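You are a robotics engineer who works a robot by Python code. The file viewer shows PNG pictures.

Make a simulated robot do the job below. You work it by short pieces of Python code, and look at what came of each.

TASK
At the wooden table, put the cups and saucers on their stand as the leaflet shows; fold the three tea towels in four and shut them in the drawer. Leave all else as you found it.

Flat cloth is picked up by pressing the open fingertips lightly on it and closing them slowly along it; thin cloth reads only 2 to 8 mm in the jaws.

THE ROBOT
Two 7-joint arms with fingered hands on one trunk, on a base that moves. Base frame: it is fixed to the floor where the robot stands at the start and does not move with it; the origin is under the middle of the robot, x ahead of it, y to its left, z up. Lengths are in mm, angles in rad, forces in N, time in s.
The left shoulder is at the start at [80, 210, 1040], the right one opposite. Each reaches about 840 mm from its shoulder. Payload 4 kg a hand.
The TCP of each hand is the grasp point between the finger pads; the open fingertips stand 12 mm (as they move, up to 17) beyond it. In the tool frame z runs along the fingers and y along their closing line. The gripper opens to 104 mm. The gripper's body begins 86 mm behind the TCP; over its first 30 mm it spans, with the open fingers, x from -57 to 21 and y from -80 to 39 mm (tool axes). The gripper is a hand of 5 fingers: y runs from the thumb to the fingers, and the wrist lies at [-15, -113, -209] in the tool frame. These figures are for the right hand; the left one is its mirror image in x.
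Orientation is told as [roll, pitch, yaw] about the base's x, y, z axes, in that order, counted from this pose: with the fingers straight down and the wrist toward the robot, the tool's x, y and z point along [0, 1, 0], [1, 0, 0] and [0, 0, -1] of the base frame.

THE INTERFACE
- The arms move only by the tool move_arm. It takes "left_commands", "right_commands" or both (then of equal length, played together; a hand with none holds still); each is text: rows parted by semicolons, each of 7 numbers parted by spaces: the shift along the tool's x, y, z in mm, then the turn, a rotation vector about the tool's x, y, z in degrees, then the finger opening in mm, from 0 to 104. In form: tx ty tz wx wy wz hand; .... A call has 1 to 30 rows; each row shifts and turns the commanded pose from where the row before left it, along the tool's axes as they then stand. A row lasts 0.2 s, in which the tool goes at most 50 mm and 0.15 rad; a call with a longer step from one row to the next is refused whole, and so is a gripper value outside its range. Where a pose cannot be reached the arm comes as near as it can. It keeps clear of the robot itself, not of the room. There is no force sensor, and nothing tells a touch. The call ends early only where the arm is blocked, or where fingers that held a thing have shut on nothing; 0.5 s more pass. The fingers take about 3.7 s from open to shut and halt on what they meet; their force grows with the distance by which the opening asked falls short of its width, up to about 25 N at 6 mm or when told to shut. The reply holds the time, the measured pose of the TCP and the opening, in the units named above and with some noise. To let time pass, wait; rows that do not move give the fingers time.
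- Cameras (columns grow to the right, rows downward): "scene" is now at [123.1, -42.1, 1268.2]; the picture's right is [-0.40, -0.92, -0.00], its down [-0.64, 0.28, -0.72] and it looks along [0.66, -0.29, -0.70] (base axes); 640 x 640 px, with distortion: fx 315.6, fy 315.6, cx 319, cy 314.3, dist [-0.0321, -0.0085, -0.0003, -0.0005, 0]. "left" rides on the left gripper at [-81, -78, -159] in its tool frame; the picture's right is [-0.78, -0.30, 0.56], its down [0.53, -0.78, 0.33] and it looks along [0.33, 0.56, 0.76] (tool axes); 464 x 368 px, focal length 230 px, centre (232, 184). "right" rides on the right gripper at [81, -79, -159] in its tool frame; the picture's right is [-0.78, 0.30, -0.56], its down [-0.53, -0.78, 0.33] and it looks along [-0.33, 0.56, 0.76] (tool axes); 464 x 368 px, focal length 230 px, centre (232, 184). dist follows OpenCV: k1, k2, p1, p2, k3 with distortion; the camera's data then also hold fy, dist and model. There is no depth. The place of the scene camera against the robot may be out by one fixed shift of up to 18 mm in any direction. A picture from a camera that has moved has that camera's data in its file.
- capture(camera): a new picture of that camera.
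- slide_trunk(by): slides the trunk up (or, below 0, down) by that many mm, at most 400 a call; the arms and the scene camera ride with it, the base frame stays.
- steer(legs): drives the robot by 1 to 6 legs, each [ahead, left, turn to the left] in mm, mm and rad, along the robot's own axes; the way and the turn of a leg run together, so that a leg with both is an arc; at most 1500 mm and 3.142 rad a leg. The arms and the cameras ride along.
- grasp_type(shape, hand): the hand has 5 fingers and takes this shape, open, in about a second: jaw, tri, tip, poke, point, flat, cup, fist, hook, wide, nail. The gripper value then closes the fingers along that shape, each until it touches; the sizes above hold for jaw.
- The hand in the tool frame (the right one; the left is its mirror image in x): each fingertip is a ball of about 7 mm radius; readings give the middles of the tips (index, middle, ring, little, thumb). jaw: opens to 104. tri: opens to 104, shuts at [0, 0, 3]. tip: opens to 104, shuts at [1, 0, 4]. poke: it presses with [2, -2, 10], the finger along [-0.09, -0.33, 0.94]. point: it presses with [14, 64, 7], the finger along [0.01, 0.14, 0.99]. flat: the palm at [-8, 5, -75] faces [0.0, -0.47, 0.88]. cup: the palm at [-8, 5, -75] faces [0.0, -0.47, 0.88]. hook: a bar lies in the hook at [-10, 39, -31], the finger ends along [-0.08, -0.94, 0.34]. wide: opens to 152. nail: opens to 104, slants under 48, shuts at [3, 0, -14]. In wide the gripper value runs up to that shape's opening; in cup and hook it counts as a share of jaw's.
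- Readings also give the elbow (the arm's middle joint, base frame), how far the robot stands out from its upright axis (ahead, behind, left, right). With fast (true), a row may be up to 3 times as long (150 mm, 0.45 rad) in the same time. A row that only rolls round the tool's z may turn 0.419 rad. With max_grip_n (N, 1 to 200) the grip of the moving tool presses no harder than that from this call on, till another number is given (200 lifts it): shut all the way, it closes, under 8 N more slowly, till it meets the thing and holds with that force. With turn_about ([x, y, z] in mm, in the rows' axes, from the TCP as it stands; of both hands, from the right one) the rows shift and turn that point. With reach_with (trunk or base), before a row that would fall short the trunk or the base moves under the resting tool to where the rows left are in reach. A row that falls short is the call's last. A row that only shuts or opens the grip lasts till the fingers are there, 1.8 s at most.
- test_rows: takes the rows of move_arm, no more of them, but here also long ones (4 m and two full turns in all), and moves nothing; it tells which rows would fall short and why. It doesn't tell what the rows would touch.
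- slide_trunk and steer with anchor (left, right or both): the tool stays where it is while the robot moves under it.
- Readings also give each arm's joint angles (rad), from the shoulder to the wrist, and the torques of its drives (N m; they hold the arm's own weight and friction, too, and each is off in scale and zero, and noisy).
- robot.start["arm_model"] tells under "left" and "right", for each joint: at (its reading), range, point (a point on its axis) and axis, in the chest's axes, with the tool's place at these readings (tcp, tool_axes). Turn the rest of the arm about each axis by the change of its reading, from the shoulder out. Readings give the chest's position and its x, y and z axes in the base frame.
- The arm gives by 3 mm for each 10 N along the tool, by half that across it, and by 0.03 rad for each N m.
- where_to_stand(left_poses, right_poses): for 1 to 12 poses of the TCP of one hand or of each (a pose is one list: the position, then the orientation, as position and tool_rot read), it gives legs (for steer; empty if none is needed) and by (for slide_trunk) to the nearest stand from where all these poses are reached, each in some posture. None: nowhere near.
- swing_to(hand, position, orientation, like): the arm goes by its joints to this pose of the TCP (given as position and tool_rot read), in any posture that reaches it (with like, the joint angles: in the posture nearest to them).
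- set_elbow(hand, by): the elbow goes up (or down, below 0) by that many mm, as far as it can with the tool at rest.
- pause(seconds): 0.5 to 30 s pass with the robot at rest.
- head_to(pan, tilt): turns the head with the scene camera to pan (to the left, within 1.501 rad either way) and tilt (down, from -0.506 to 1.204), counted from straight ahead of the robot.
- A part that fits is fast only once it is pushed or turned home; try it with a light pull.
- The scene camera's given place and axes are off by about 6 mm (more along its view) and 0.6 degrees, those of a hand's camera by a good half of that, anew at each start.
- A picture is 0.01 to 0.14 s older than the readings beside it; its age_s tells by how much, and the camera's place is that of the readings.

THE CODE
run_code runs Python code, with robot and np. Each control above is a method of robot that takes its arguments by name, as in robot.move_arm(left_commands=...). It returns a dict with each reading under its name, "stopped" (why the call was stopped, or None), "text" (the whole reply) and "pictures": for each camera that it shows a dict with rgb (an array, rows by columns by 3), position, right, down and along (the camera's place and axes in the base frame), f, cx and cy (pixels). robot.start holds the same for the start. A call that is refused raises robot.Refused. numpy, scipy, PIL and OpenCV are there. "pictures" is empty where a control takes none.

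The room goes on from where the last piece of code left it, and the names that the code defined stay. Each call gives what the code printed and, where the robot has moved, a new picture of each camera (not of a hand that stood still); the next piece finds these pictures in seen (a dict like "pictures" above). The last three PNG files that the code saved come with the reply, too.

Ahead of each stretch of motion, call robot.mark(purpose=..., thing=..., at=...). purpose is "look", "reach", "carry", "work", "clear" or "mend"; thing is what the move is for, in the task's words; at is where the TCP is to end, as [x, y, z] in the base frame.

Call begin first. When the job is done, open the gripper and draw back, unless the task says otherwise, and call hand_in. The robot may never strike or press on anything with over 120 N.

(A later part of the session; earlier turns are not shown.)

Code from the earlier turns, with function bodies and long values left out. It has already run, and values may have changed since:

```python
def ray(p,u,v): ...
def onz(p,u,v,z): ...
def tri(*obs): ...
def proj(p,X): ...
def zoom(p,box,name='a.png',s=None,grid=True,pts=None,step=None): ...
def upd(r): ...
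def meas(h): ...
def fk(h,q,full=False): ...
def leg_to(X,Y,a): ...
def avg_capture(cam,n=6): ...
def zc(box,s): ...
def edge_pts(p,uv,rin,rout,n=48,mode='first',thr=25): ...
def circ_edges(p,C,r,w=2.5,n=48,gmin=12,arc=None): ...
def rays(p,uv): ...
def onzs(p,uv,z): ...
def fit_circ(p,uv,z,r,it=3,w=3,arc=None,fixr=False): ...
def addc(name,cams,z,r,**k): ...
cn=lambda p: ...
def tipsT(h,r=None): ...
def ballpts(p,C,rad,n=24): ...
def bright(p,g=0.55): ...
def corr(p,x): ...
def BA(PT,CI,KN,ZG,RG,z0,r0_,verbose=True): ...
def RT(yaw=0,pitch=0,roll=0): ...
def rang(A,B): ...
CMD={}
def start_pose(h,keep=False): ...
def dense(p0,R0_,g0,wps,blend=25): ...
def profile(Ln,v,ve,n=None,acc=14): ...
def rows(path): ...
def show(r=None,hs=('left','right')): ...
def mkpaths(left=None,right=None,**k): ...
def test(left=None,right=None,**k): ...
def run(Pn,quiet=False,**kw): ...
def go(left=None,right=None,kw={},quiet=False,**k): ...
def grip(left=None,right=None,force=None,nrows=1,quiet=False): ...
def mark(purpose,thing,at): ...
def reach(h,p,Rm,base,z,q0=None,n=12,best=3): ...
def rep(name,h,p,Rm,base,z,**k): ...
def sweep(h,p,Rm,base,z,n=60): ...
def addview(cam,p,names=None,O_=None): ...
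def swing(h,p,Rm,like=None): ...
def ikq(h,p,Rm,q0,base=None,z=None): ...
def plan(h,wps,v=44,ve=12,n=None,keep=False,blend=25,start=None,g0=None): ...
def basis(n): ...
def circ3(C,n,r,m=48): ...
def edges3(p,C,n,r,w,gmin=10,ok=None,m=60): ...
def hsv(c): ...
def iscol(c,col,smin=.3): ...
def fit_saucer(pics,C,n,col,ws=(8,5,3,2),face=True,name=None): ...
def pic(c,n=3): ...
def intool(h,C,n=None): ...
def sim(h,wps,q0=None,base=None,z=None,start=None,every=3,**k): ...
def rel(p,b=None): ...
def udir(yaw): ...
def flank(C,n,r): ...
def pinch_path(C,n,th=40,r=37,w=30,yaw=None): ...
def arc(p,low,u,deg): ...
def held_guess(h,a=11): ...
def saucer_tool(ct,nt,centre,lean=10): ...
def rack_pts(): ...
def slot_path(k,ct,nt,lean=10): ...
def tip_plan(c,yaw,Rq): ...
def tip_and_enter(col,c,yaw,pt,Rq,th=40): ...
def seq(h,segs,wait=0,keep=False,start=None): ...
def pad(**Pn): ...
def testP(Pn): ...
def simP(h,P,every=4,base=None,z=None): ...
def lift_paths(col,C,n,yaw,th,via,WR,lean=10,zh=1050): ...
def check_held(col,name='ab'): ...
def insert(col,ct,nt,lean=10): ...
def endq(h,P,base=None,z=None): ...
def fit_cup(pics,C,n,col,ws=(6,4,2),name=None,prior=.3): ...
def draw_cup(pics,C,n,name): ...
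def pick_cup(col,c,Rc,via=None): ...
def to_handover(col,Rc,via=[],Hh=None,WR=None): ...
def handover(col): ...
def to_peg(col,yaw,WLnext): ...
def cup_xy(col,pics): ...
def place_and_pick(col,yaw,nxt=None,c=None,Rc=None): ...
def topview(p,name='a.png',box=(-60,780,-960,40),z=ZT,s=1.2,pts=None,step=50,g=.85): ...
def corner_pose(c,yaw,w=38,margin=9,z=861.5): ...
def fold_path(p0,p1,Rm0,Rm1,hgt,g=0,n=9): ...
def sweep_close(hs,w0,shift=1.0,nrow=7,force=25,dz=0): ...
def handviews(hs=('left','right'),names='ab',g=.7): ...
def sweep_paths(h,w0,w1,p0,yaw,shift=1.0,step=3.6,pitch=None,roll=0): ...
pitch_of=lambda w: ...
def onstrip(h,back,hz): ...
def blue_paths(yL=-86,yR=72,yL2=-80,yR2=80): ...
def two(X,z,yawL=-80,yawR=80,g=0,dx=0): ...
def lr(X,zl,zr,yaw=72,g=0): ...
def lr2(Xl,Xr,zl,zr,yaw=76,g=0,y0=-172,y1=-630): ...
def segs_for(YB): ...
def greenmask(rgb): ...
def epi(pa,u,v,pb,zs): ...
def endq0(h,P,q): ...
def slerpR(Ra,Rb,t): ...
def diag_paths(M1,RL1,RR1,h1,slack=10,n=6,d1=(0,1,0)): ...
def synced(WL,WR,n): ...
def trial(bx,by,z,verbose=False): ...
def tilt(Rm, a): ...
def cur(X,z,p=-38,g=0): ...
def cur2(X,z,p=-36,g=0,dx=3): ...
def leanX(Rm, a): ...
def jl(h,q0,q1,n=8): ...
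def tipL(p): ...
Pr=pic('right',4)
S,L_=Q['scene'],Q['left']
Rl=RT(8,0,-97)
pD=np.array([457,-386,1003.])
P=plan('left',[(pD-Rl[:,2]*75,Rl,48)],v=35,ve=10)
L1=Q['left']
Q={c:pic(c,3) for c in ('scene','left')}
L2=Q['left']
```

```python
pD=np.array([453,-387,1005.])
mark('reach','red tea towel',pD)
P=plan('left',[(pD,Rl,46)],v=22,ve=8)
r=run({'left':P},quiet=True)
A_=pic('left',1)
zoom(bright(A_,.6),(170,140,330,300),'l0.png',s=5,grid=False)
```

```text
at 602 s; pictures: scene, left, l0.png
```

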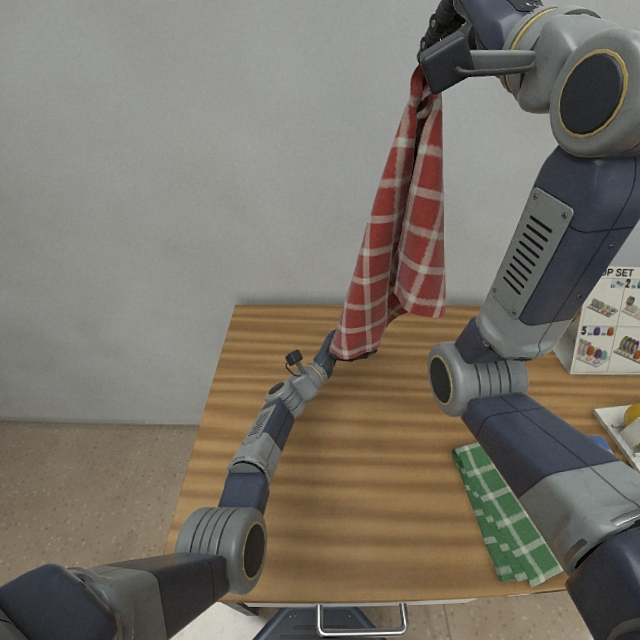

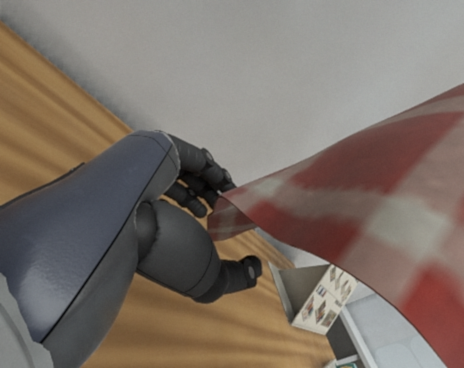

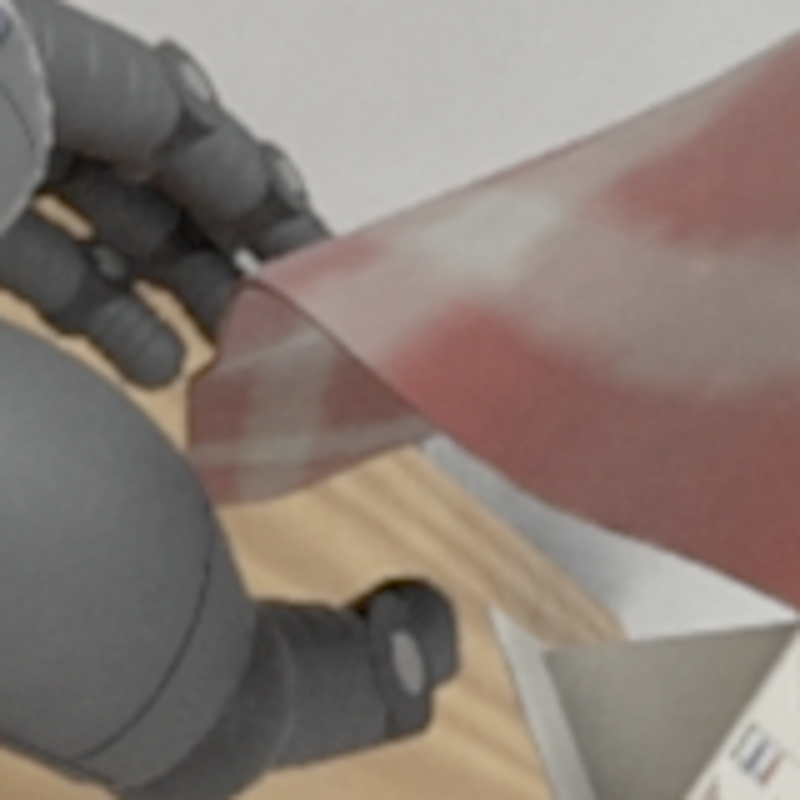

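```python
L3=pic('left',3); pl,Rm=meas('left')
def toTool(p,u,v,h,y=0):
    o,d=ray(p,u,v); pp,Rr=meas(h); o=Rr.T@(o-pp); d=Rr.T@d; return o+d*(y-o[1])/d[1]
for nm_,a,b in [('kink',(262,240),(207.5,215)),('cross',(323,231),(265,185)),('stripe end',(313,248),(247,213))]:
    X,res=tri((L2,*a),(L3,*b)); print(nm_,X.round(),res,(Rm.T@(X-pl)).round())
for y in (-6,0,6): print(y,[toTool(L3,u,v,'left',y).round().tolist() for u,v in [(215,240),(240,233),(254,228),(208,215)]])
zoom(bright(L3,.6),(190,170,280,260),'l0.png',s=10,step=10,pts=proj(L3,tipsT('left')).tolist()+proj(L3,pl+Rm[:,2]*3).tolist())
```

```text
kink [ 449. -354. 1001.] [0.8, 0.8] [ -0.   0. -34.]
cross [ 414. -312. 1051.] [0.1, 0.1] [-55. -28. -74.]
stripe end [ 407. -312. 1040.] [0.3, 0.3] [-45. -35. -76.]
-6 [[14.0, -6.0, -11.0], [-2.0, -6.0, 1.0], [-12.0, -6.0, 6.0], [-8.0, -6.0, -45.0]]
0 [[21.0, 0.0, 1.0], [5.0, 0.0, 14.0], [-6.0, 0.0, 20.0], [-2.0, 0.0, -35.0]]
6 [[29.0, 6.0, 14.0], [11.0, 6.0, 28.0], [-1.0, 6.0, 34.0], [4.0, 6.0, -26.0]]
at 602 s; pictures: l0.png
```

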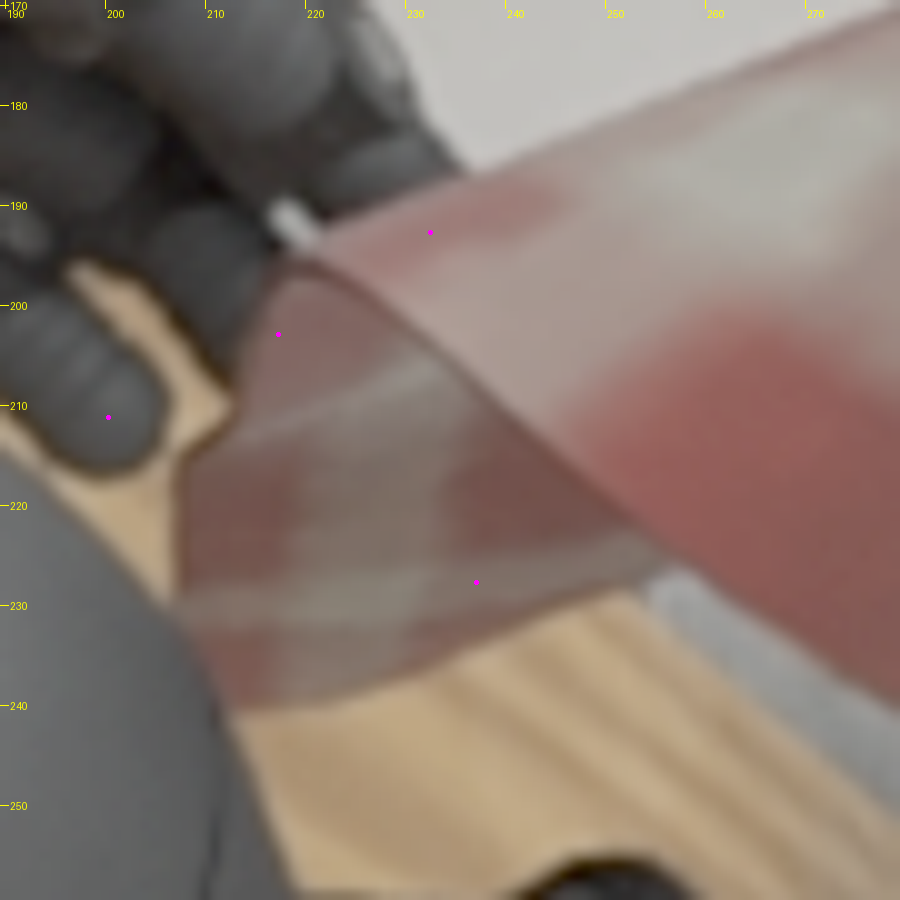

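```python
p1=pD-Rl[:,2]*7-Rl[:,0]*3
P=[(pD,Rl,None),(pD+(p1-pD)*.5,Rl,0),(p1,Rl,0),(p1,Rl,0),(p1,Rl,0)]
r=run({'left':P},max_grip_n=16)
print(r['left_fingertips'])
zoom(bright(pic('left',2),.6),(170,140,330,300),'l0.png',s=5,grid=False)
print(np.linalg.norm(meas('left')[0]-meas('right')[0]))
```

```text
t 603.0 stopped: None base [-195.548, -280.005, 0.002] chest z 1314.1
  left [ 451.5 -379.8 1007.1] rpy [-97.2  -0.3   7.9] w 19.6 jaw elbow [  25. -144. 1060.] q [-0.45, 0.62, 0.44, 0.61, 1.92, -0.76, -0.63] err [-0.5 -0.1 -0. ] 0.4
[[-6.4, 17.2, 4.3], [11.0, 13.3, 3.8], [28.2, 14.6, -0.1], [42.4, 15.7, -12.0], [0.6, -18.6, 3.0]]
528.6359238644304
at 603 s; pictures: scene, left, l0.png
```

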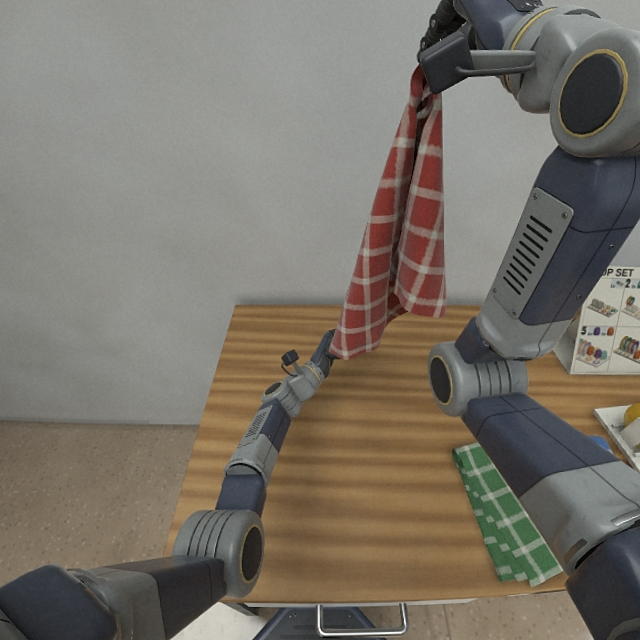

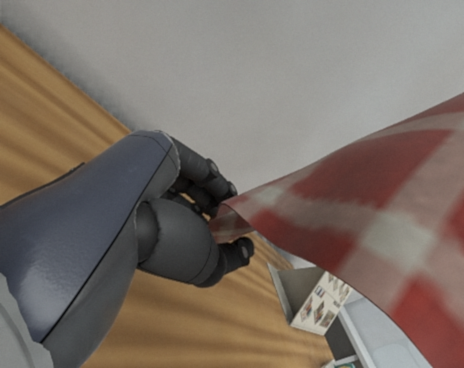

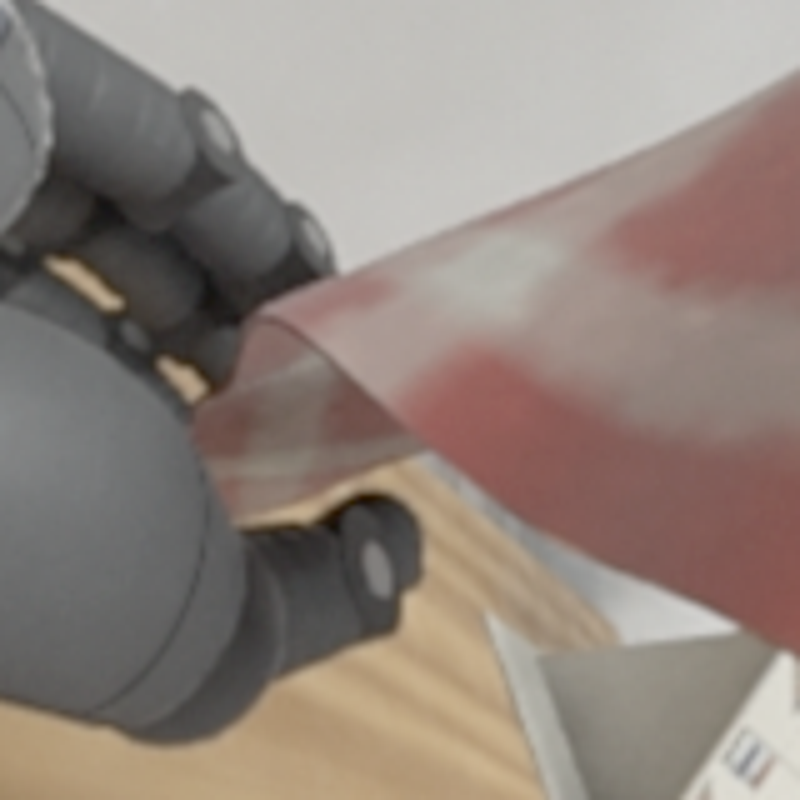

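```python
r=grip(left=0,force=16)
zoom(bright(pic('left',2),.6),(170,140,330,300),'l0.png',s=5,grid=False)
for M1 in [(330,-265,1215),(380,-265,1215)]:
    WL,WR=diag_paths(M1,RT(-15,-50),RT(55,-55),258)
    Pn=synced(WL,WR,24)
    print(M1,endq('left',Pn['left']),endq('right',Pn['right']),testP(Pn))
print([ (w[0].round().tolist()) for w in WL]); print([ (w[0].round().tolist()) for w in WR])
```

```text
t 605.7 stopped: None base [-195.548, -280.005, 0.002] chest z 1314.1
  left [ 451.5 -379.8 1007.2] rpy [-97.2  -0.3   7.9] w 0.0 jaw elbow [  25. -144. 1060.] q [-0.45, 0.62, 0.44, 0.61, 1.92, -0.76, -0.64] err [-0.5 -0.1  0.1] 0.4
   tips [[-10.2, 3.2, 3.8], [12.7, 0.5, 4.8], [27.2, -0.2, 0.4], [42.9, 2.2, -11.5], [0.2, -5.6, 4.6]]
24 rows: every row is in reach
(330, -265, 1215) ([0.21, 0.36, 0.38, 2.08, 0.87, -1.23, -0.63], np.float64(0.48), np.float64(0.2), np.float64(0.09), 1019) ([0.28, 0.69, 0.52, 1.52, 1.37, -1.79, -1.01], np.float64(0.21), np.float64(0.2), np.float64(0.1), 1072) True
24 rows: every row is in reach
(380, -265, 1215) ([0.21, 0.46, 0.29, 1.92, 0.81, -1.14, -0.64], np.float64(0.57), np.float64(0.2), np.float64(0.08), 1025) ([0.29, 0.79, 0.45, 1.33, 1.33, -1.71, -1.09], np.float64(0.3), np.float64(0.2), np.float64(0.09), 1091) True
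[[444.0, -295.0, 1015.0], [434.0, -216.0, 1035.0], [422.0, -146.0, 1068.0], [409.0, -87.0, 1110.0], [395.0, -41.0, 1160.0], [380.0, -7.0, 1215.0]]
[[375.0, -435.0, 1504.0], [373.0, -474.0, 1466.0], [373.0, -504.0, 1416.0], [374.0, -523.0, 1356.0], [377.0, -529.0, 1288.0], [380.0, -523.0, 1215.0]]
at 606 s; pictures: scene, left, l0.png
```

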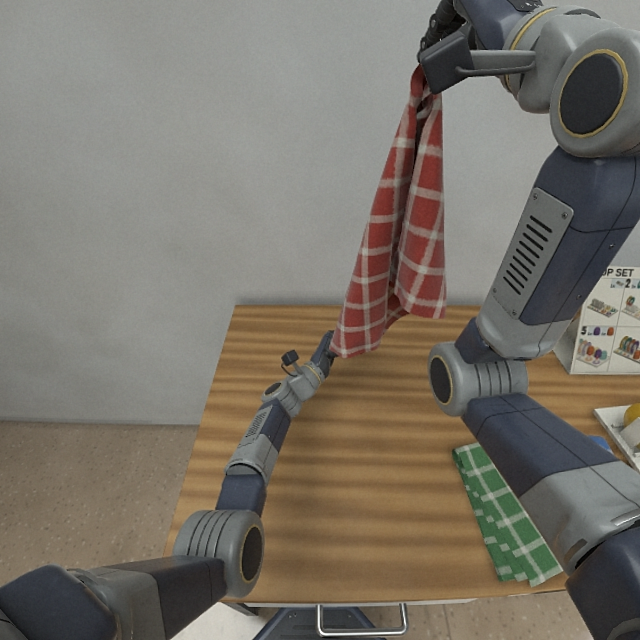

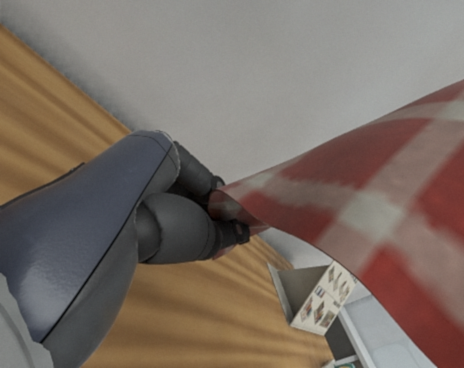

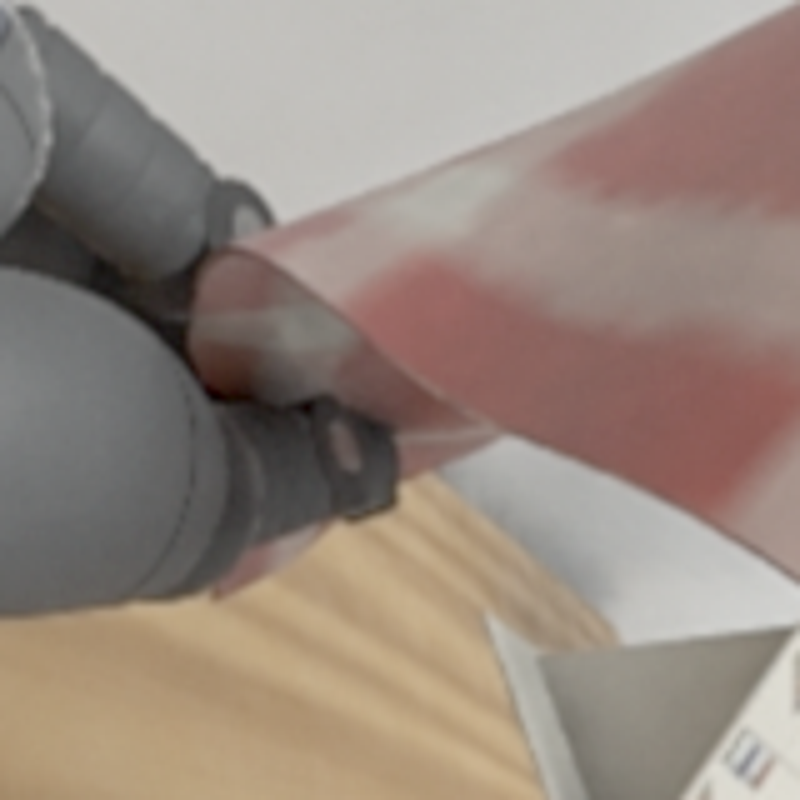

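```python
WL,WR=diag_paths((312,-265,1215),RT(-12,-50),RT(42,-52),258)
Pn=synced(WL,WR,24)
print(endq('left',Pn['left']),endq('right',Pn['right']))
if testP(Pn):
    mark('work','red tea towel',WR[-1][0])
    r=run(Pn)
    Q={c:pic(c,2) for c in ('scene',)}
    zoom(bright(Q['scene'],.7),(100,150,600,560),'s.png',s=2,step=40)
```

```text
([0.17, 0.3, 0.41, 2.17, 0.83, -1.21, -0.59], np.float64(0.4), np.float64(0.2), np.float64(0.1), 1016) ([0.23, 0.54, 0.54, 1.81, 1.27, -1.66, -0.88], np.float64(0.35), np.float64(0.2), np.float64(0.08), 1049)
24 rows: every row is in reach
t 611.5 stopped: None base [-195.548, -280.005, 0.002] chest z 1314.4
  left [ 311.3   -5.9 1215.3] rpy [ -0.4 -49.7 -11.7] w 0.0 jaw elbow [ -45.  -64. 1022.] q [0.17, 0.29, 0.44, 2.19, 0.84, -1.23, -0.58] err [-0.7  1.1  0.3] 0.4
  right [ 311.9 -522.2 1215.8] rpy [ -0.3 -51.9  42.1] w 0.0 jaw elbow [  24. -509. 1049.] q [0.23, 0.54, 0.55, 1.83, 1.27, -1.66, -0.87] err [-0.1  0.8  0.8] 0.2
at 612 s; pictures: scene, right, left, s.png
```

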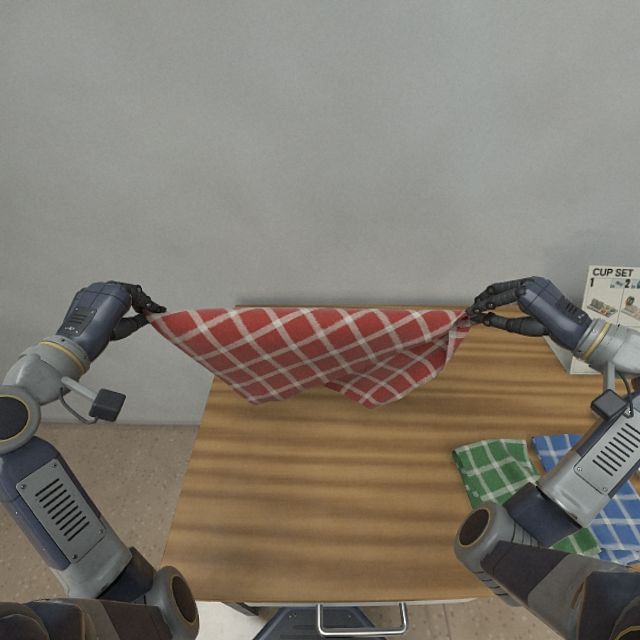

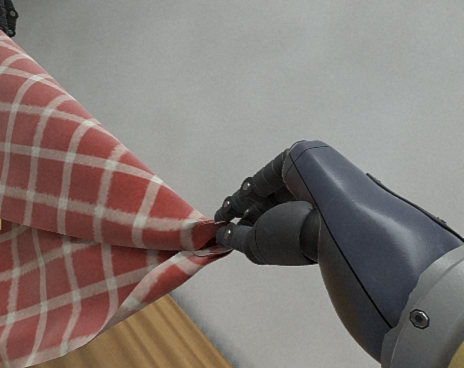

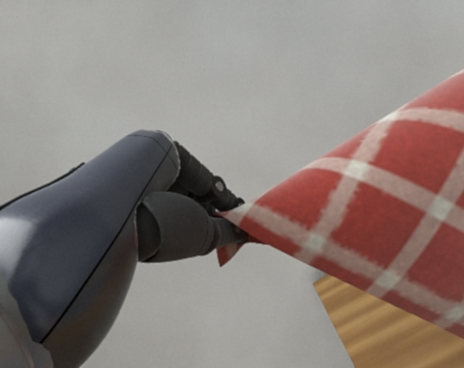

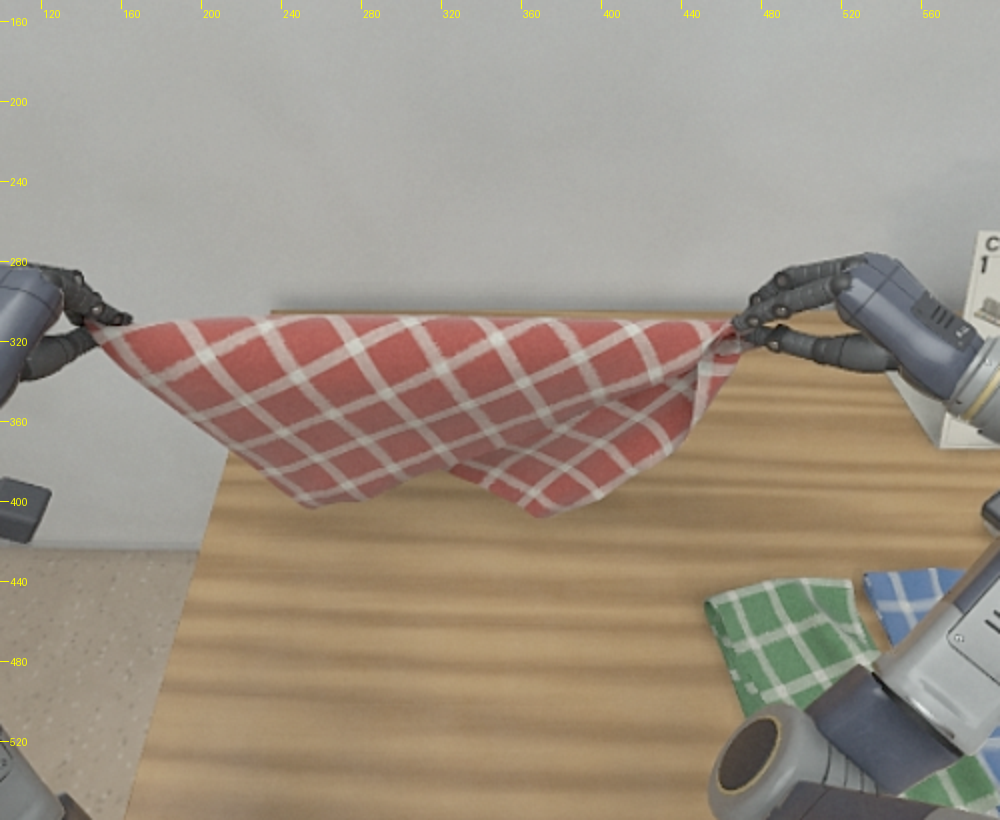

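```python
mark('work','red tea towel',(-60,-522,1042))
r=upd(robot.steer(legs=[leg_to(-567,-280,0)])); CMD.clear(); show(r)
r=upd(robot.slide_trunk(by=-172)); CMD.clear(); show(r)
Q={c:pic(c,2) for c in ('scene',)}
zoom(bright(Q['scene'],.7),(120,270,500,480),'s.png',s=3,step=20)
```

```text
t 614.7 stopped: None base [-568.239, -279.727, 0.001] chest z 1314.4
  left [ -62.7   -6.3 1215.3] rpy [ -0.3 -49.9 -11.8] w 0.0 jaw elbow [-421.  -64. 1022.] q [0.17, 0.29, 0.44, 2.19, 0.84, -1.22, -0.58] err  
  right [ -62.4 -522.1 1215.5] rpy [ -0.3 -51.9  42. ] w 0.0 jaw elbow [-351. -508. 1048.] q [0.23, 0.54, 0.55, 1.83, 1.27, -1.66, -0.87] err  
t 617.4 stopped: None base [-568.142, -279.701, 0.001] chest z 1141.9
  left [ -63.7   -6.4 1043.8] rpy [ -0.3 -50.  -11.9] w 0.0 jaw elbow [-420.  -64.  849.] q [0.17, 0.29, 0.44, 2.19, 0.84, -1.23, -0.58] err  
  right [ -63.3 -521.9 1044. ] rpy [ -0.3 -51.9  42.1] w 0.0 jaw elbow [-350. -509.  876.] q [0.23, 0.54, 0.55, 1.83, 1.27, -1.66, -0.87] err
at 618 s; pictures: scene, right, left, s.png
```

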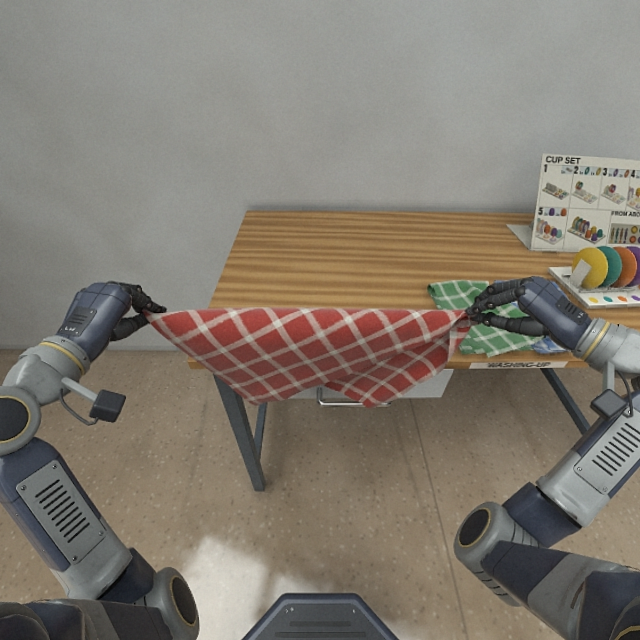

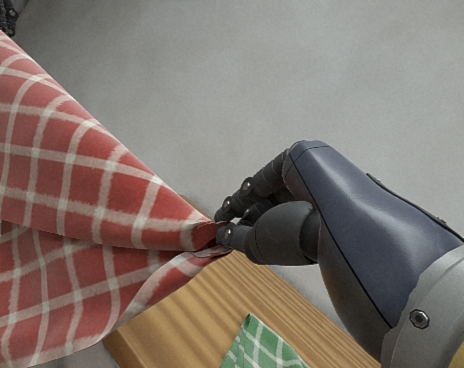

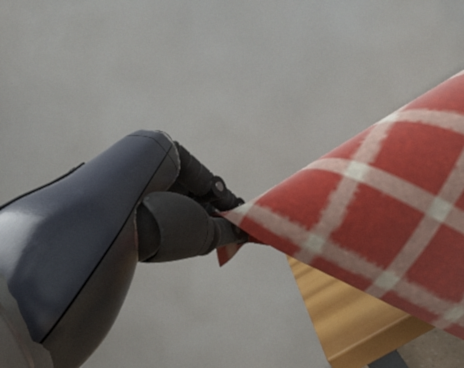

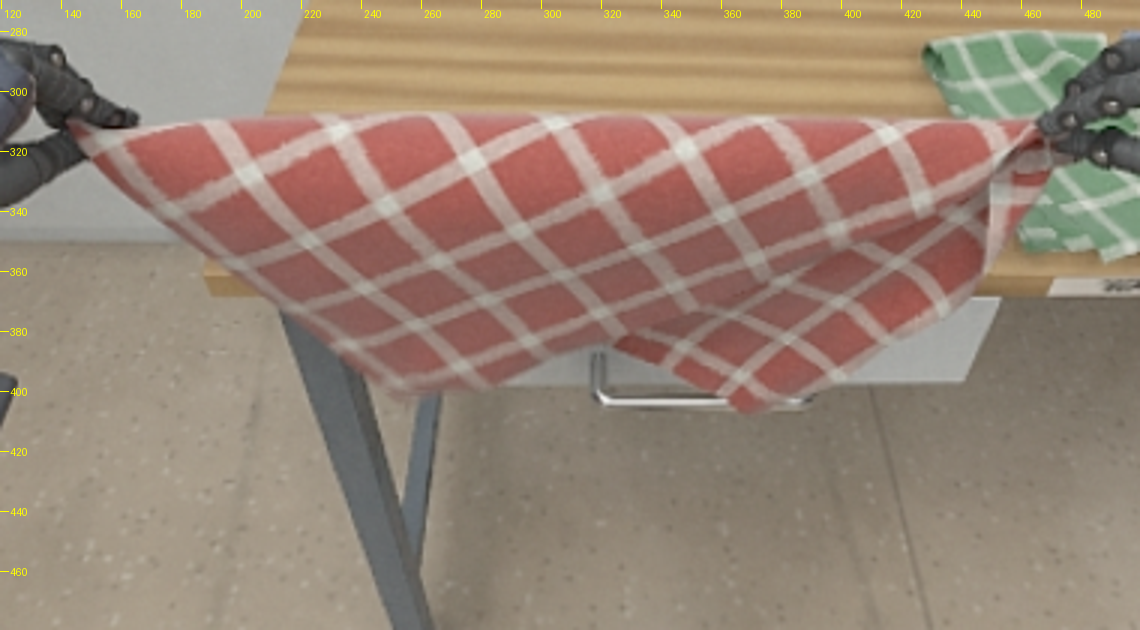

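```python
RL=RT(-12,-45); RR=RT(35,-48)
WL=[((30,-6,990),RL,0),((120,-6,925),RL,0),((205,-6,892),RL,0)]
WR=[((30,-522,1000),slerpR(meas('right')[1],RR,.4),0),((120,-522,950),slerpR(meas('right')[1],RR,.8),0),((205,-521,925),RR,0)]
Pn=synced(WL,WR,16)
print(endq('left',Pn['left']),endq('right',Pn['right']))
if testP(Pn):
    mark('work','red tea towel',WL[-1][0])
    r=run(Pn)
    Q={c:pic(c,3) for c in ('scene','left','right')}
    zoom(bright(Q['scene'],.7),(180,270,460,420),'s.png',s=4,step=20)
```

```text
([0.11, 0.78, 0.31, 0.9, 0.98, -0.61, -1.21], np.float64(0.41), np.float64(0.2), np.float64(0.12), 850) ([0.21, 1.03, 0.47, 0.54, 1.1, -1.05, -1.57], np.float64(0.36), np.float64(0.0), np.float64(0.12), 877)
16 rows: every row is in reach
t 621.9 stopped: None base [-568.142, -279.701, 0.001] chest z 1141.9
  left [206.   -6.1 891.1] rpy [ -0.1 -45.  -11.9] w 0.0 jaw elbow [-295.  -50.  913.] q [0.12, 0.77, 0.29, 0.92, 0.98, -0.61, -1.2] err [ 1.  -0.1 -0.9] 0.1
  right [ 206.1 -521.2  924.4] rpy [ -0.2 -48.   35. ] w 0.0 jaw elbow [-246. -530.  970.] q [0.21, 1.02, 0.45, 0.58, 1.11, -1.05, -1.55] err [ 1.1 -0.2 -0.6] 0.2
at 622 s; pictures: scene, right, left, s.png
```

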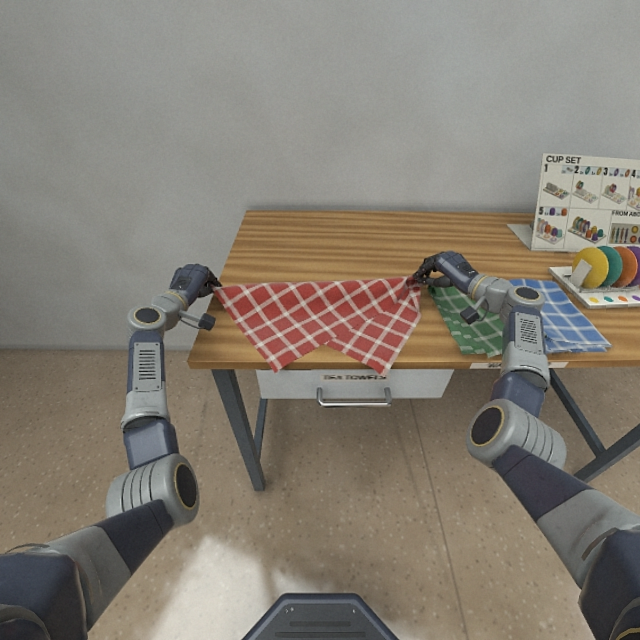

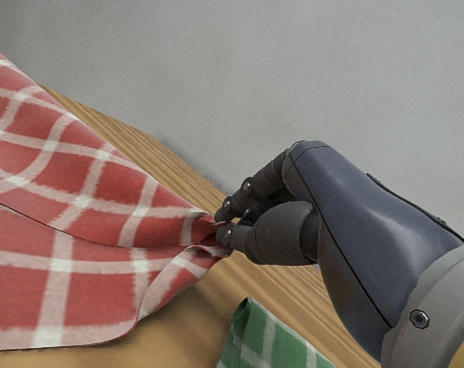

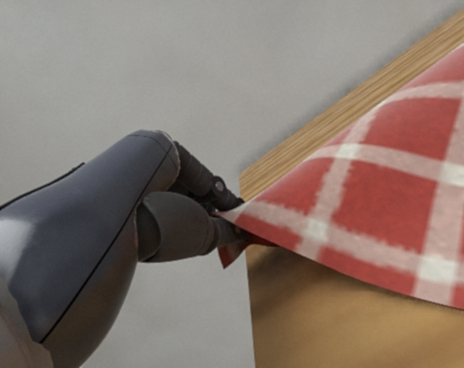

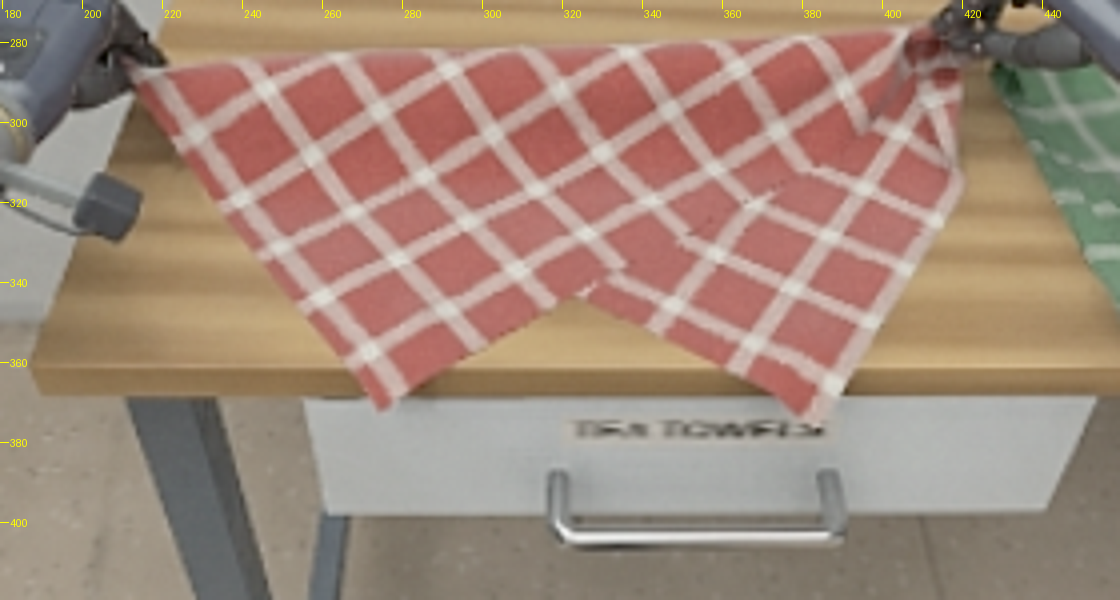

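```python
S=Q['scene']
for z in (853,845,835): print(z,onz(S,275,372.3,z).round(),onz(S,383.5,375,z).round())
print('edges at table edge',onz(S,267,361.5,852).round(),onz(S,291,361.5,852).round(),'table edge',onz(S,240,361.3,851.5).round(), 'cross',onz(S,271.5,357.5,854).round())
topview(S,'s.png',box=(-80,280,-620,40),z=855,s=1.6)
```

```text
853 [ -36. -182.  853.] [ -42. -403.  853.]
845 [ -29. -181.  845.] [ -36. -405.  845.]
835 [ -22. -179.  835.] [ -28. -408.  835.]
edges at table edge [  -6. -162.  852.] [  -6. -213.  852.] table edge [  -6. -105.  852.] cross [   3. -171.  854.]
at 622 s; pictures: s.png
```

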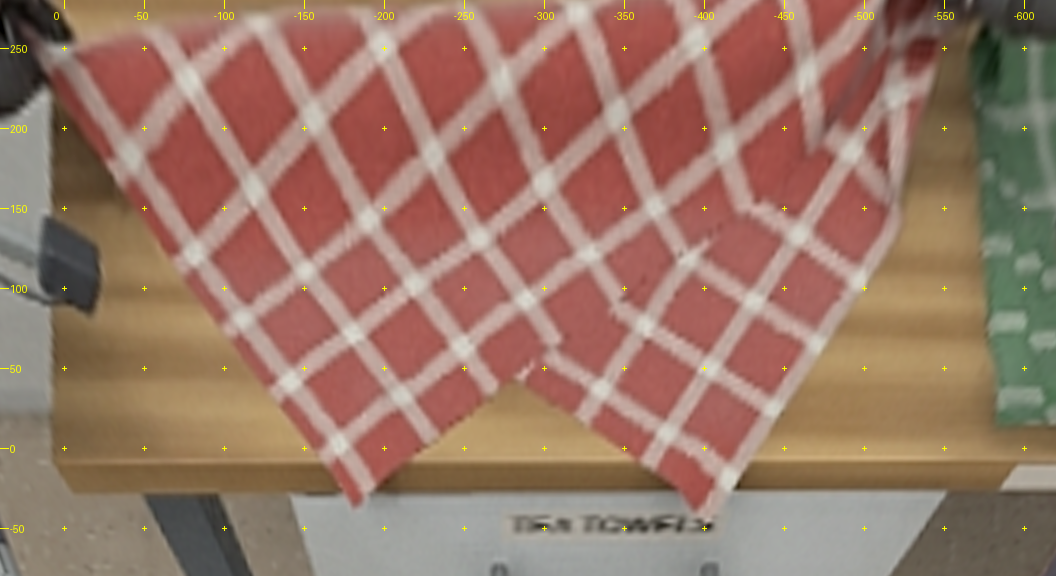

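```python
Re=RT(15,-62); pC=np.array([-16,-186,852.])
p0,R0_=CMD['left']
P=seq('left',[(3,56),([(p0-R0_[:,2]*35+[0,22,6],R0_,56),((50,-60,965),slerpR(R0_,Re,.5),56),((-70,-175,915),Re,56),((-66,-195,862),Re,56),(pC,Re,56)],dict(v=40,ve=9,blend=35))])
print(endq('left',P))
if testP({'left':P}):
    mark('reach','red tea towel',pC)
    r=run({'left':P})
    Q={c:pic(c,3) for c in ('scene','left')}
    zoom(bright(Q['left'],.6),(170,150,330,310),'l.png',s=5,step=20,pts=proj(Q['left'],meas('left')[0]).tolist())
    zoom(bright(Q['scene'],.7),(180,270,460,420),'s.png',s=4,step=20)
```

```text
([-0.97, 0.04, 0.38, 1.5, -1.82, -0.87, 1.75], np.float64(0.66), np.float64(0.2), np.float64(0.69), 841)
18 rows: every row is in reach
t 627.1 stopped: None base [-568.142, -279.701, 0.001] chest z 1142.4
  left [ -16.3 -186.1  852.3] rpy [ -0.  -62.1  14.9] w 56.8 jaw elbow [-501.  -63.  842.] q [-1.0, 0.03, 0.4, 1.51, -1.82, -0.88, 1.76] err [-0.3 -0.1  0.3] 0.1
at 627 s; pictures: scene, left, l.png, s.png
```

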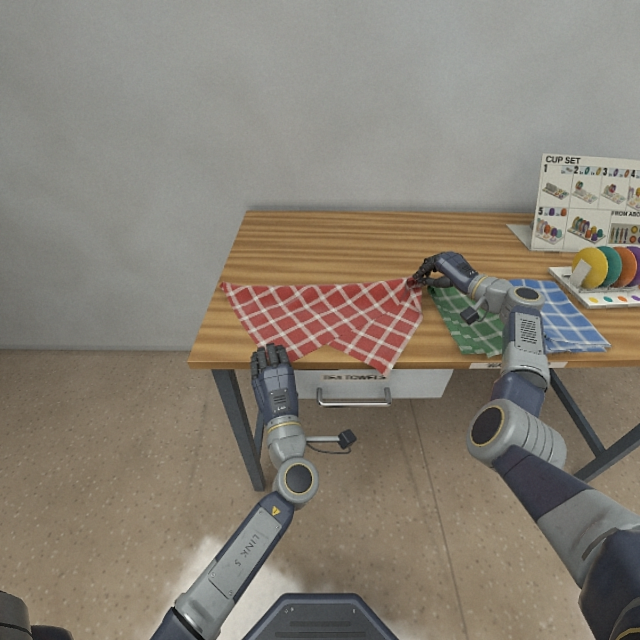

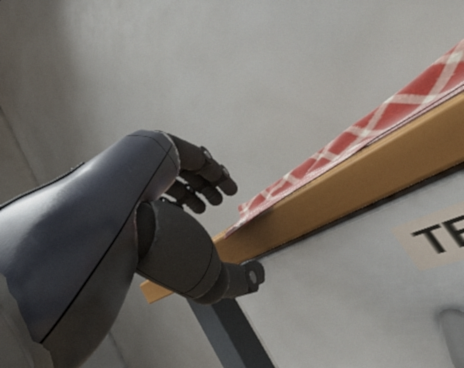

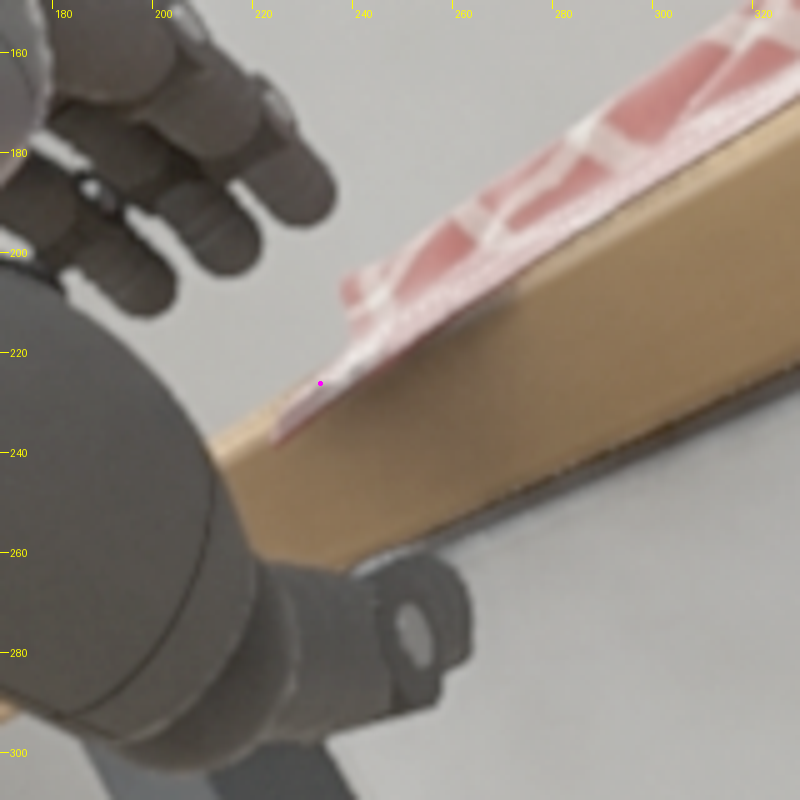

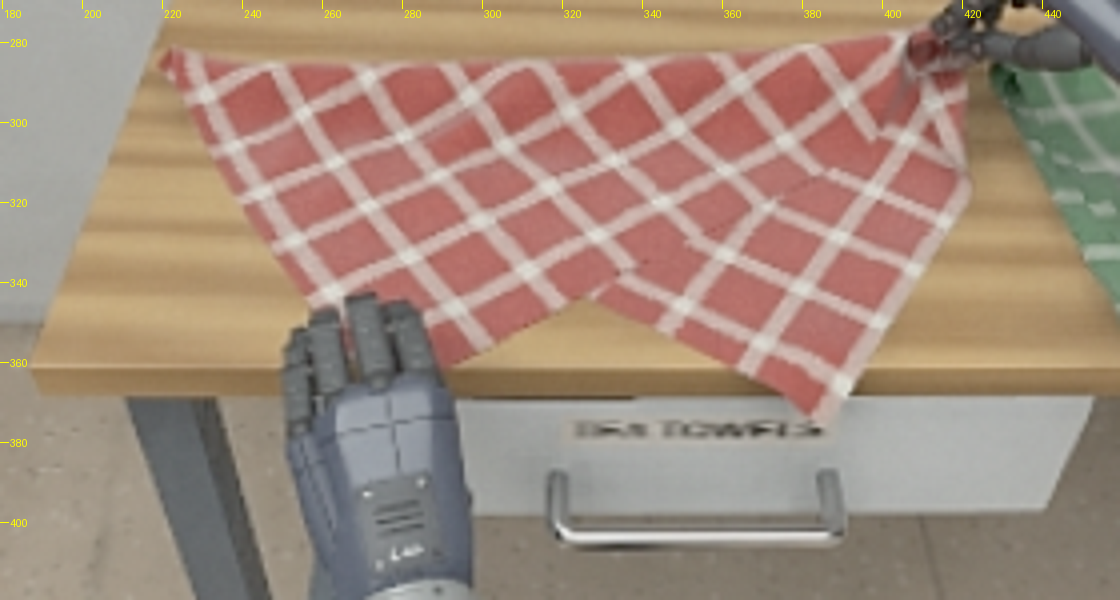

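```python
print(tri((S,275,372.3),(Q['left'],224,238)))
pC1=np.array([-9,-186,870.])
P=[(pC,Re,None)]
for i in range(1,11):
    t=i/10; P.append((pC+(pC1-pC)*np.array([t,t,min(1,t*1.05)]),Re,56*(1-t)))
P+=[(pC1,Re,0)]*2
r=run({'left':P},max_grip_n=16); r=grip(left=0,force=16)
Q['left']=pic('left',3)
zoom(bright(Q['left'],.6),(170,150,330,310),'l.png',s=5,step=20)
```

```text
(array([ -30.4, -182.3,  848.3]), [1.6, 1.6])
t 630.0 stopped: None base [-568.142, -279.701, 0.001] chest z 1142.4
  left [  -9.4 -186.4  870.2] rpy [ -0.  -62.1  14.9] w 0.0 jaw elbow [-496.  -69.  842.] q [-0.98, 0.05, 0.41, 1.55, -1.78, -0.84, 1.68] err [-0.4 -0.4  0.2] 0.1
t 630.4 stopped: None base [-568.142, -279.701, 0.001] chest z 1142.4
  left [  -9.3 -185.7  870.7] rpy [ -0.  -62.1  14.9] w 0.0 jaw elbow [-497.  -69.  842.] q [-0.98, 0.05, 0.41, 1.55, -1.78, -0.84, 1.68] err [-0.3  0.3  0.7] 0.1
   tips [[-6.7, 3.5, 4.0], [10.5, 1.2, 3.1], [26.3, -0.6, 0.8], [43.2, 1.6, -12.2], [1.6, -6.6, 4.1]]
at 630 s; pictures: scene, left, l.png
```

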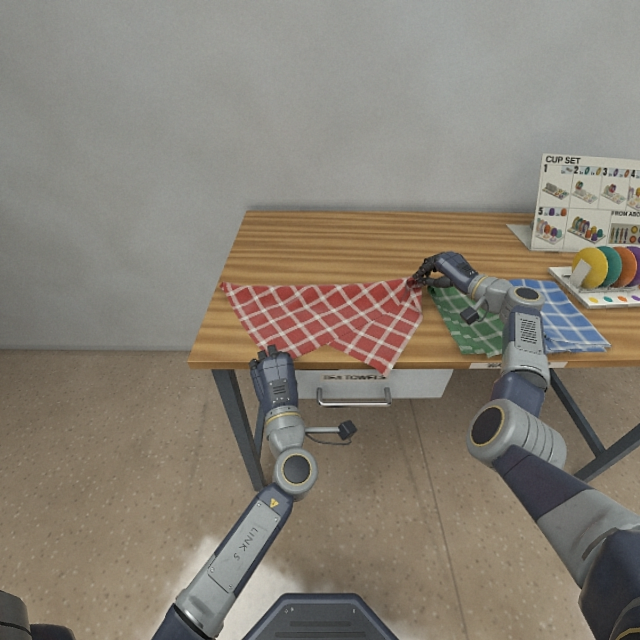

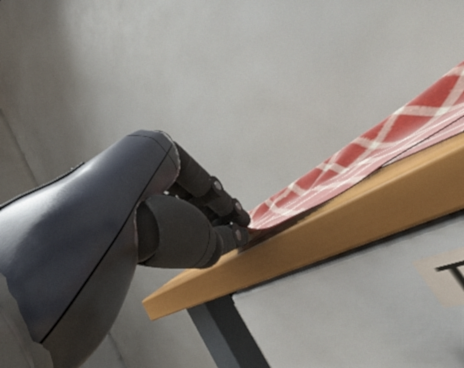

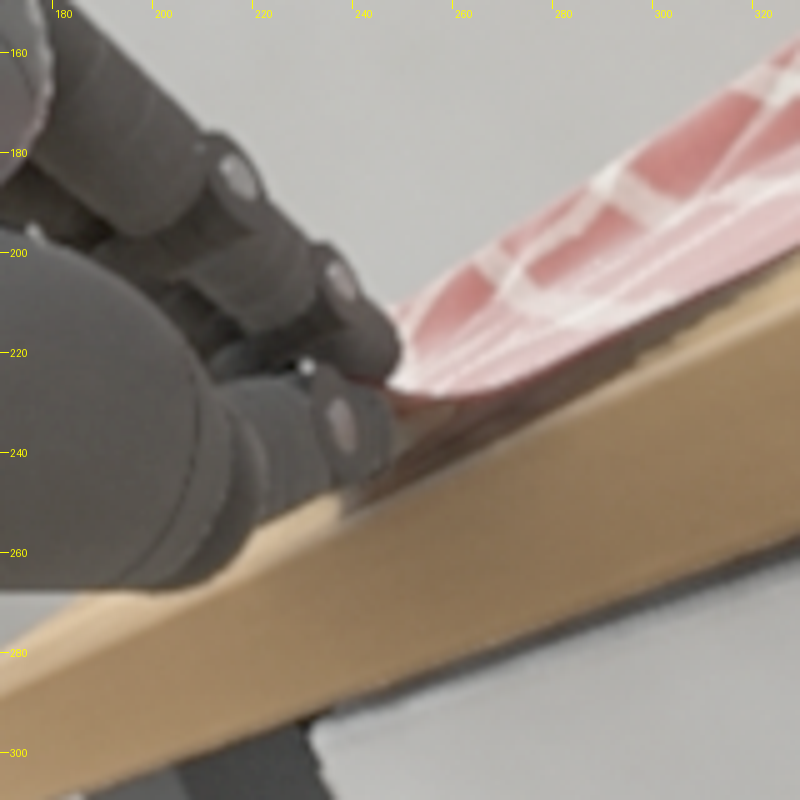

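```python
YL,YR=-40,-476
def curt(X,z,pt,sep=0):
    return ((X,YL+sep,z),tilt(RT(0,pt),8),0),((X,YR-sep,z),tilt(RT(0,pt),-8),0)
for dz in (0,80,128):
    st={h:(CMD[h][0]+[0,0,dz],CMD[h][1]) for h in ('left','right')}
    l1,r1=curt(-45,1222,-45)
    WL=[((-10,-120,1060+dz/3),slerpR(st['left'][1],l1[1],.5),0),l1]; WR=[((90,-505,1085+dz/3),slerpR(st['right'][1],r1[1],.5),0),r1]
    for X,z,pt in [(-65,1110,-42),(238,1018,-40),(185,984,-40),(45,872,-40)]:
        a,b=curt(X,z,pt); WL.append(a); WR.append(b)
    print(dz)
    for h,W in (('left',WL),('right',WR)):
        P=plan(h,W,start=st[h]); simP(h,P,every=5,z=1142+dz)
```

```text
0
   l 4 [ -10. -130. 1030.] q [-0.83, 0.26, 0.52, 2.05, -0.79, -0.77, 0.41] el [-455. -120.  848.] m 0.51 
   l 9 [ -45.  -43. 1210.] q [-0.41, 1.15, 0.44, 2.13, -0.36, -1.67, -0.51] el [-248. -181. 1004.] m 0.34 
   l 14 [  36.  -40. 1079.] q [-0.46, 0.77, 0.62, 1.95, -0.18, -1.2, -0.43] el [-319. -165.  915.] m 0.61 
   l 19 [ 226.  -40. 1014.] q [-0.27, 1.03, 0.6, 1.06, -0.24, -0.63, -0.4] el [-253. -144.  974.] m 1.03 
   l 24 [ 71. -40. 893.] q [-0.52, 0.37, 0.7, 1.66, -0.02, -0.59, -0.33] el [-415. -125.  856.] m 0.91 
   l 26 [ 45. -40. 872.] q [-0.58, 0.24, 0.73, 1.71, -0.03, -0.54, -0.25] el [-450. -110.  847.] m 0.85 
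   r 4 [ 106. -507. 1063.] q [0.02, 0.76, 0.34, 1.58, 0.58, -1.1, -0.67] el [-295. -485.  913.] m 0.91 
   r 9 [ -41. -477. 1211.] q [-0.18, 1.07, 0.08, 2.11, -0.25, -1.73, -0.18] el [-240. -441.  981.] m 0.28 
   r 14 [  33. -476. 1080.] q [-0.18, 0.66, 0.11, 1.96, -0.22, -1.24, -0.06] el [-325. -456.  893.] m 0.61 
   r 19 [ 226. -476. 1014.] q [-0.11, 0.96, 0.13, 1.06, -0.28, -0.68, 0.05] el [-257. -458.  954.] m 1.03 
   r 24 [  71. -476.  893.] q [-0.2, 0.3, 0.15, 1.65, -0.3, -0.62, 0.14] el [-421. -471.  850.] m 0.91 
   r 26 [  45. -476.  872.] q [-0.22, 0.19, 0.16, 1.71, -0.34, -0.57, 0.19] el [-454. -477.  844.] m 0.86 
80
   l 4 [ -15. -110. 1104.] q [-0.77, 0.24, 0.54, 2.1, -0.6, -0.79, 0.26] el [-457. -114.  927.] m 0.47 
   l 9 [ -59.  -40. 1143.] q [-0.5, 0.48, 0.63, 2.31, -0.09, -1.29, -0.35] el [-386. -138.  949.] m 0.26 
   l 14 [ 114.  -40. 1056.] q [-0.41, 0.64, 0.62, 1.6, -0.1, -0.77, -0.39] el [-341. -145.  972.] m 0.97 
   l 19 [163. -40. 966.] q [-0.34, 0.64, 0.61, 1.25, -0.05, -0.46, -0.42] el [-337. -134.  972.] m 1.21 
   l 24 [ 45. -40. 872.] q [-0.59, 0.15, 0.72, 1.51, -0.03, -0.28, -0.18] el [-472.  -96.  923.] m 1.05 
   r 4 [  81. -503. 1118.] q [-0.05, 0.63, 0.37, 1.72, 0.51, -1.04, -0.62] el [-328. -472.  970.] m 0.85 
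   r 9 [ -54. -476. 1173.] q [-0.33, 0.55, 0.23, 2.29, -0.27, -1.39, -0.13] el [-359. -438.  956.] m 0.28 
   r 14 [  81. -476. 1066.] q [-0.29, 0.5, 0.27, 1.74, -0.24, -0.86, -0.04] el [-368. -447.  951.] m 0.82 
   r 19 [ 195. -476.  990.] q [-0.22, 0.72, 0.3, 1.13, -0.33, -0.47, 0.01] el [-312. -442.  985.] m 1.09 
   r 24 [  54. -476.  879.] q [-0.44, 0.16, 0.42, 1.5, -0.49, -0.33, 0.33] el [-465. -467.  924.] m 1.07 
   r 25 [  45. -476.  872.] q [-0.47, 0.13, 0.44, 1.51, -0.54, -0.31, 0.39] el [-475. -471.  923.] m 1.06 
128
   l 4 [ -20.  -97. 1136.] q [-0.75, 0.18, 0.57, 2.11, -0.53, -0.76, 0.23] el [-470. -102.  972.] m 0.45 
   l 9 [ -60.  -40. 1120.] q [-0.58, 0.13, 0.68, 2.27, -0.04, -0.98, -0.16] el [-477.  -91.  970.] m 0.30 
   l 14 [ 129.  -40. 1051.] q [-0.4, 0.58, 0.63, 1.47, -0.06, -0.6, -0.4] el [-354. -138. 1011.] m 1.10 
   l 19 [158. -40. 962.] q [-0.32, 0.57, 0.59, 1.16, 0.03, -0.31, -0.45] el [-353. -125. 1008.] m 1.12 
   l 24 [ 45. -40. 872.] q [-0.59, 0.14, 0.74, 1.36, 0.04, -0.12, -0.25] el [-474.  -95.  971.] m 1.21 
   r 4 [  64. -499. 1146.] q [-0.12, 0.52, 0.4, 1.8, 0.45, -0.98, -0.58] el [-357. -465. 1002.] m 0.77 
   r 9 [ -60. -476. 1139.] q [-0.45, 0.17, 0.34, 2.28, -0.26, -1.06, 0.01] el [-462. -468.  972.] m 0.28 
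   r 14 [ 116. -476. 1055.] q [-0.34, 0.5, 0.37, 1.53, -0.26, -0.63, -0.04] el [-371. -439.  999.] m 1.04 
   r 19 [ 162. -476.  966.] q [-0.31, 0.56, 0.43, 1.14, -0.35, -0.31, 0.02] el [-355. -436. 1007.] m 1.11 
   r 24 [  45. -476.  872.] q [-0.84, 0.16, 0.9, 1.36, -0.76, -0.14, 0.54] el [-476. -450.  973.] m 1.02
at 630 s; pictures: none, as the robot has not moved
```

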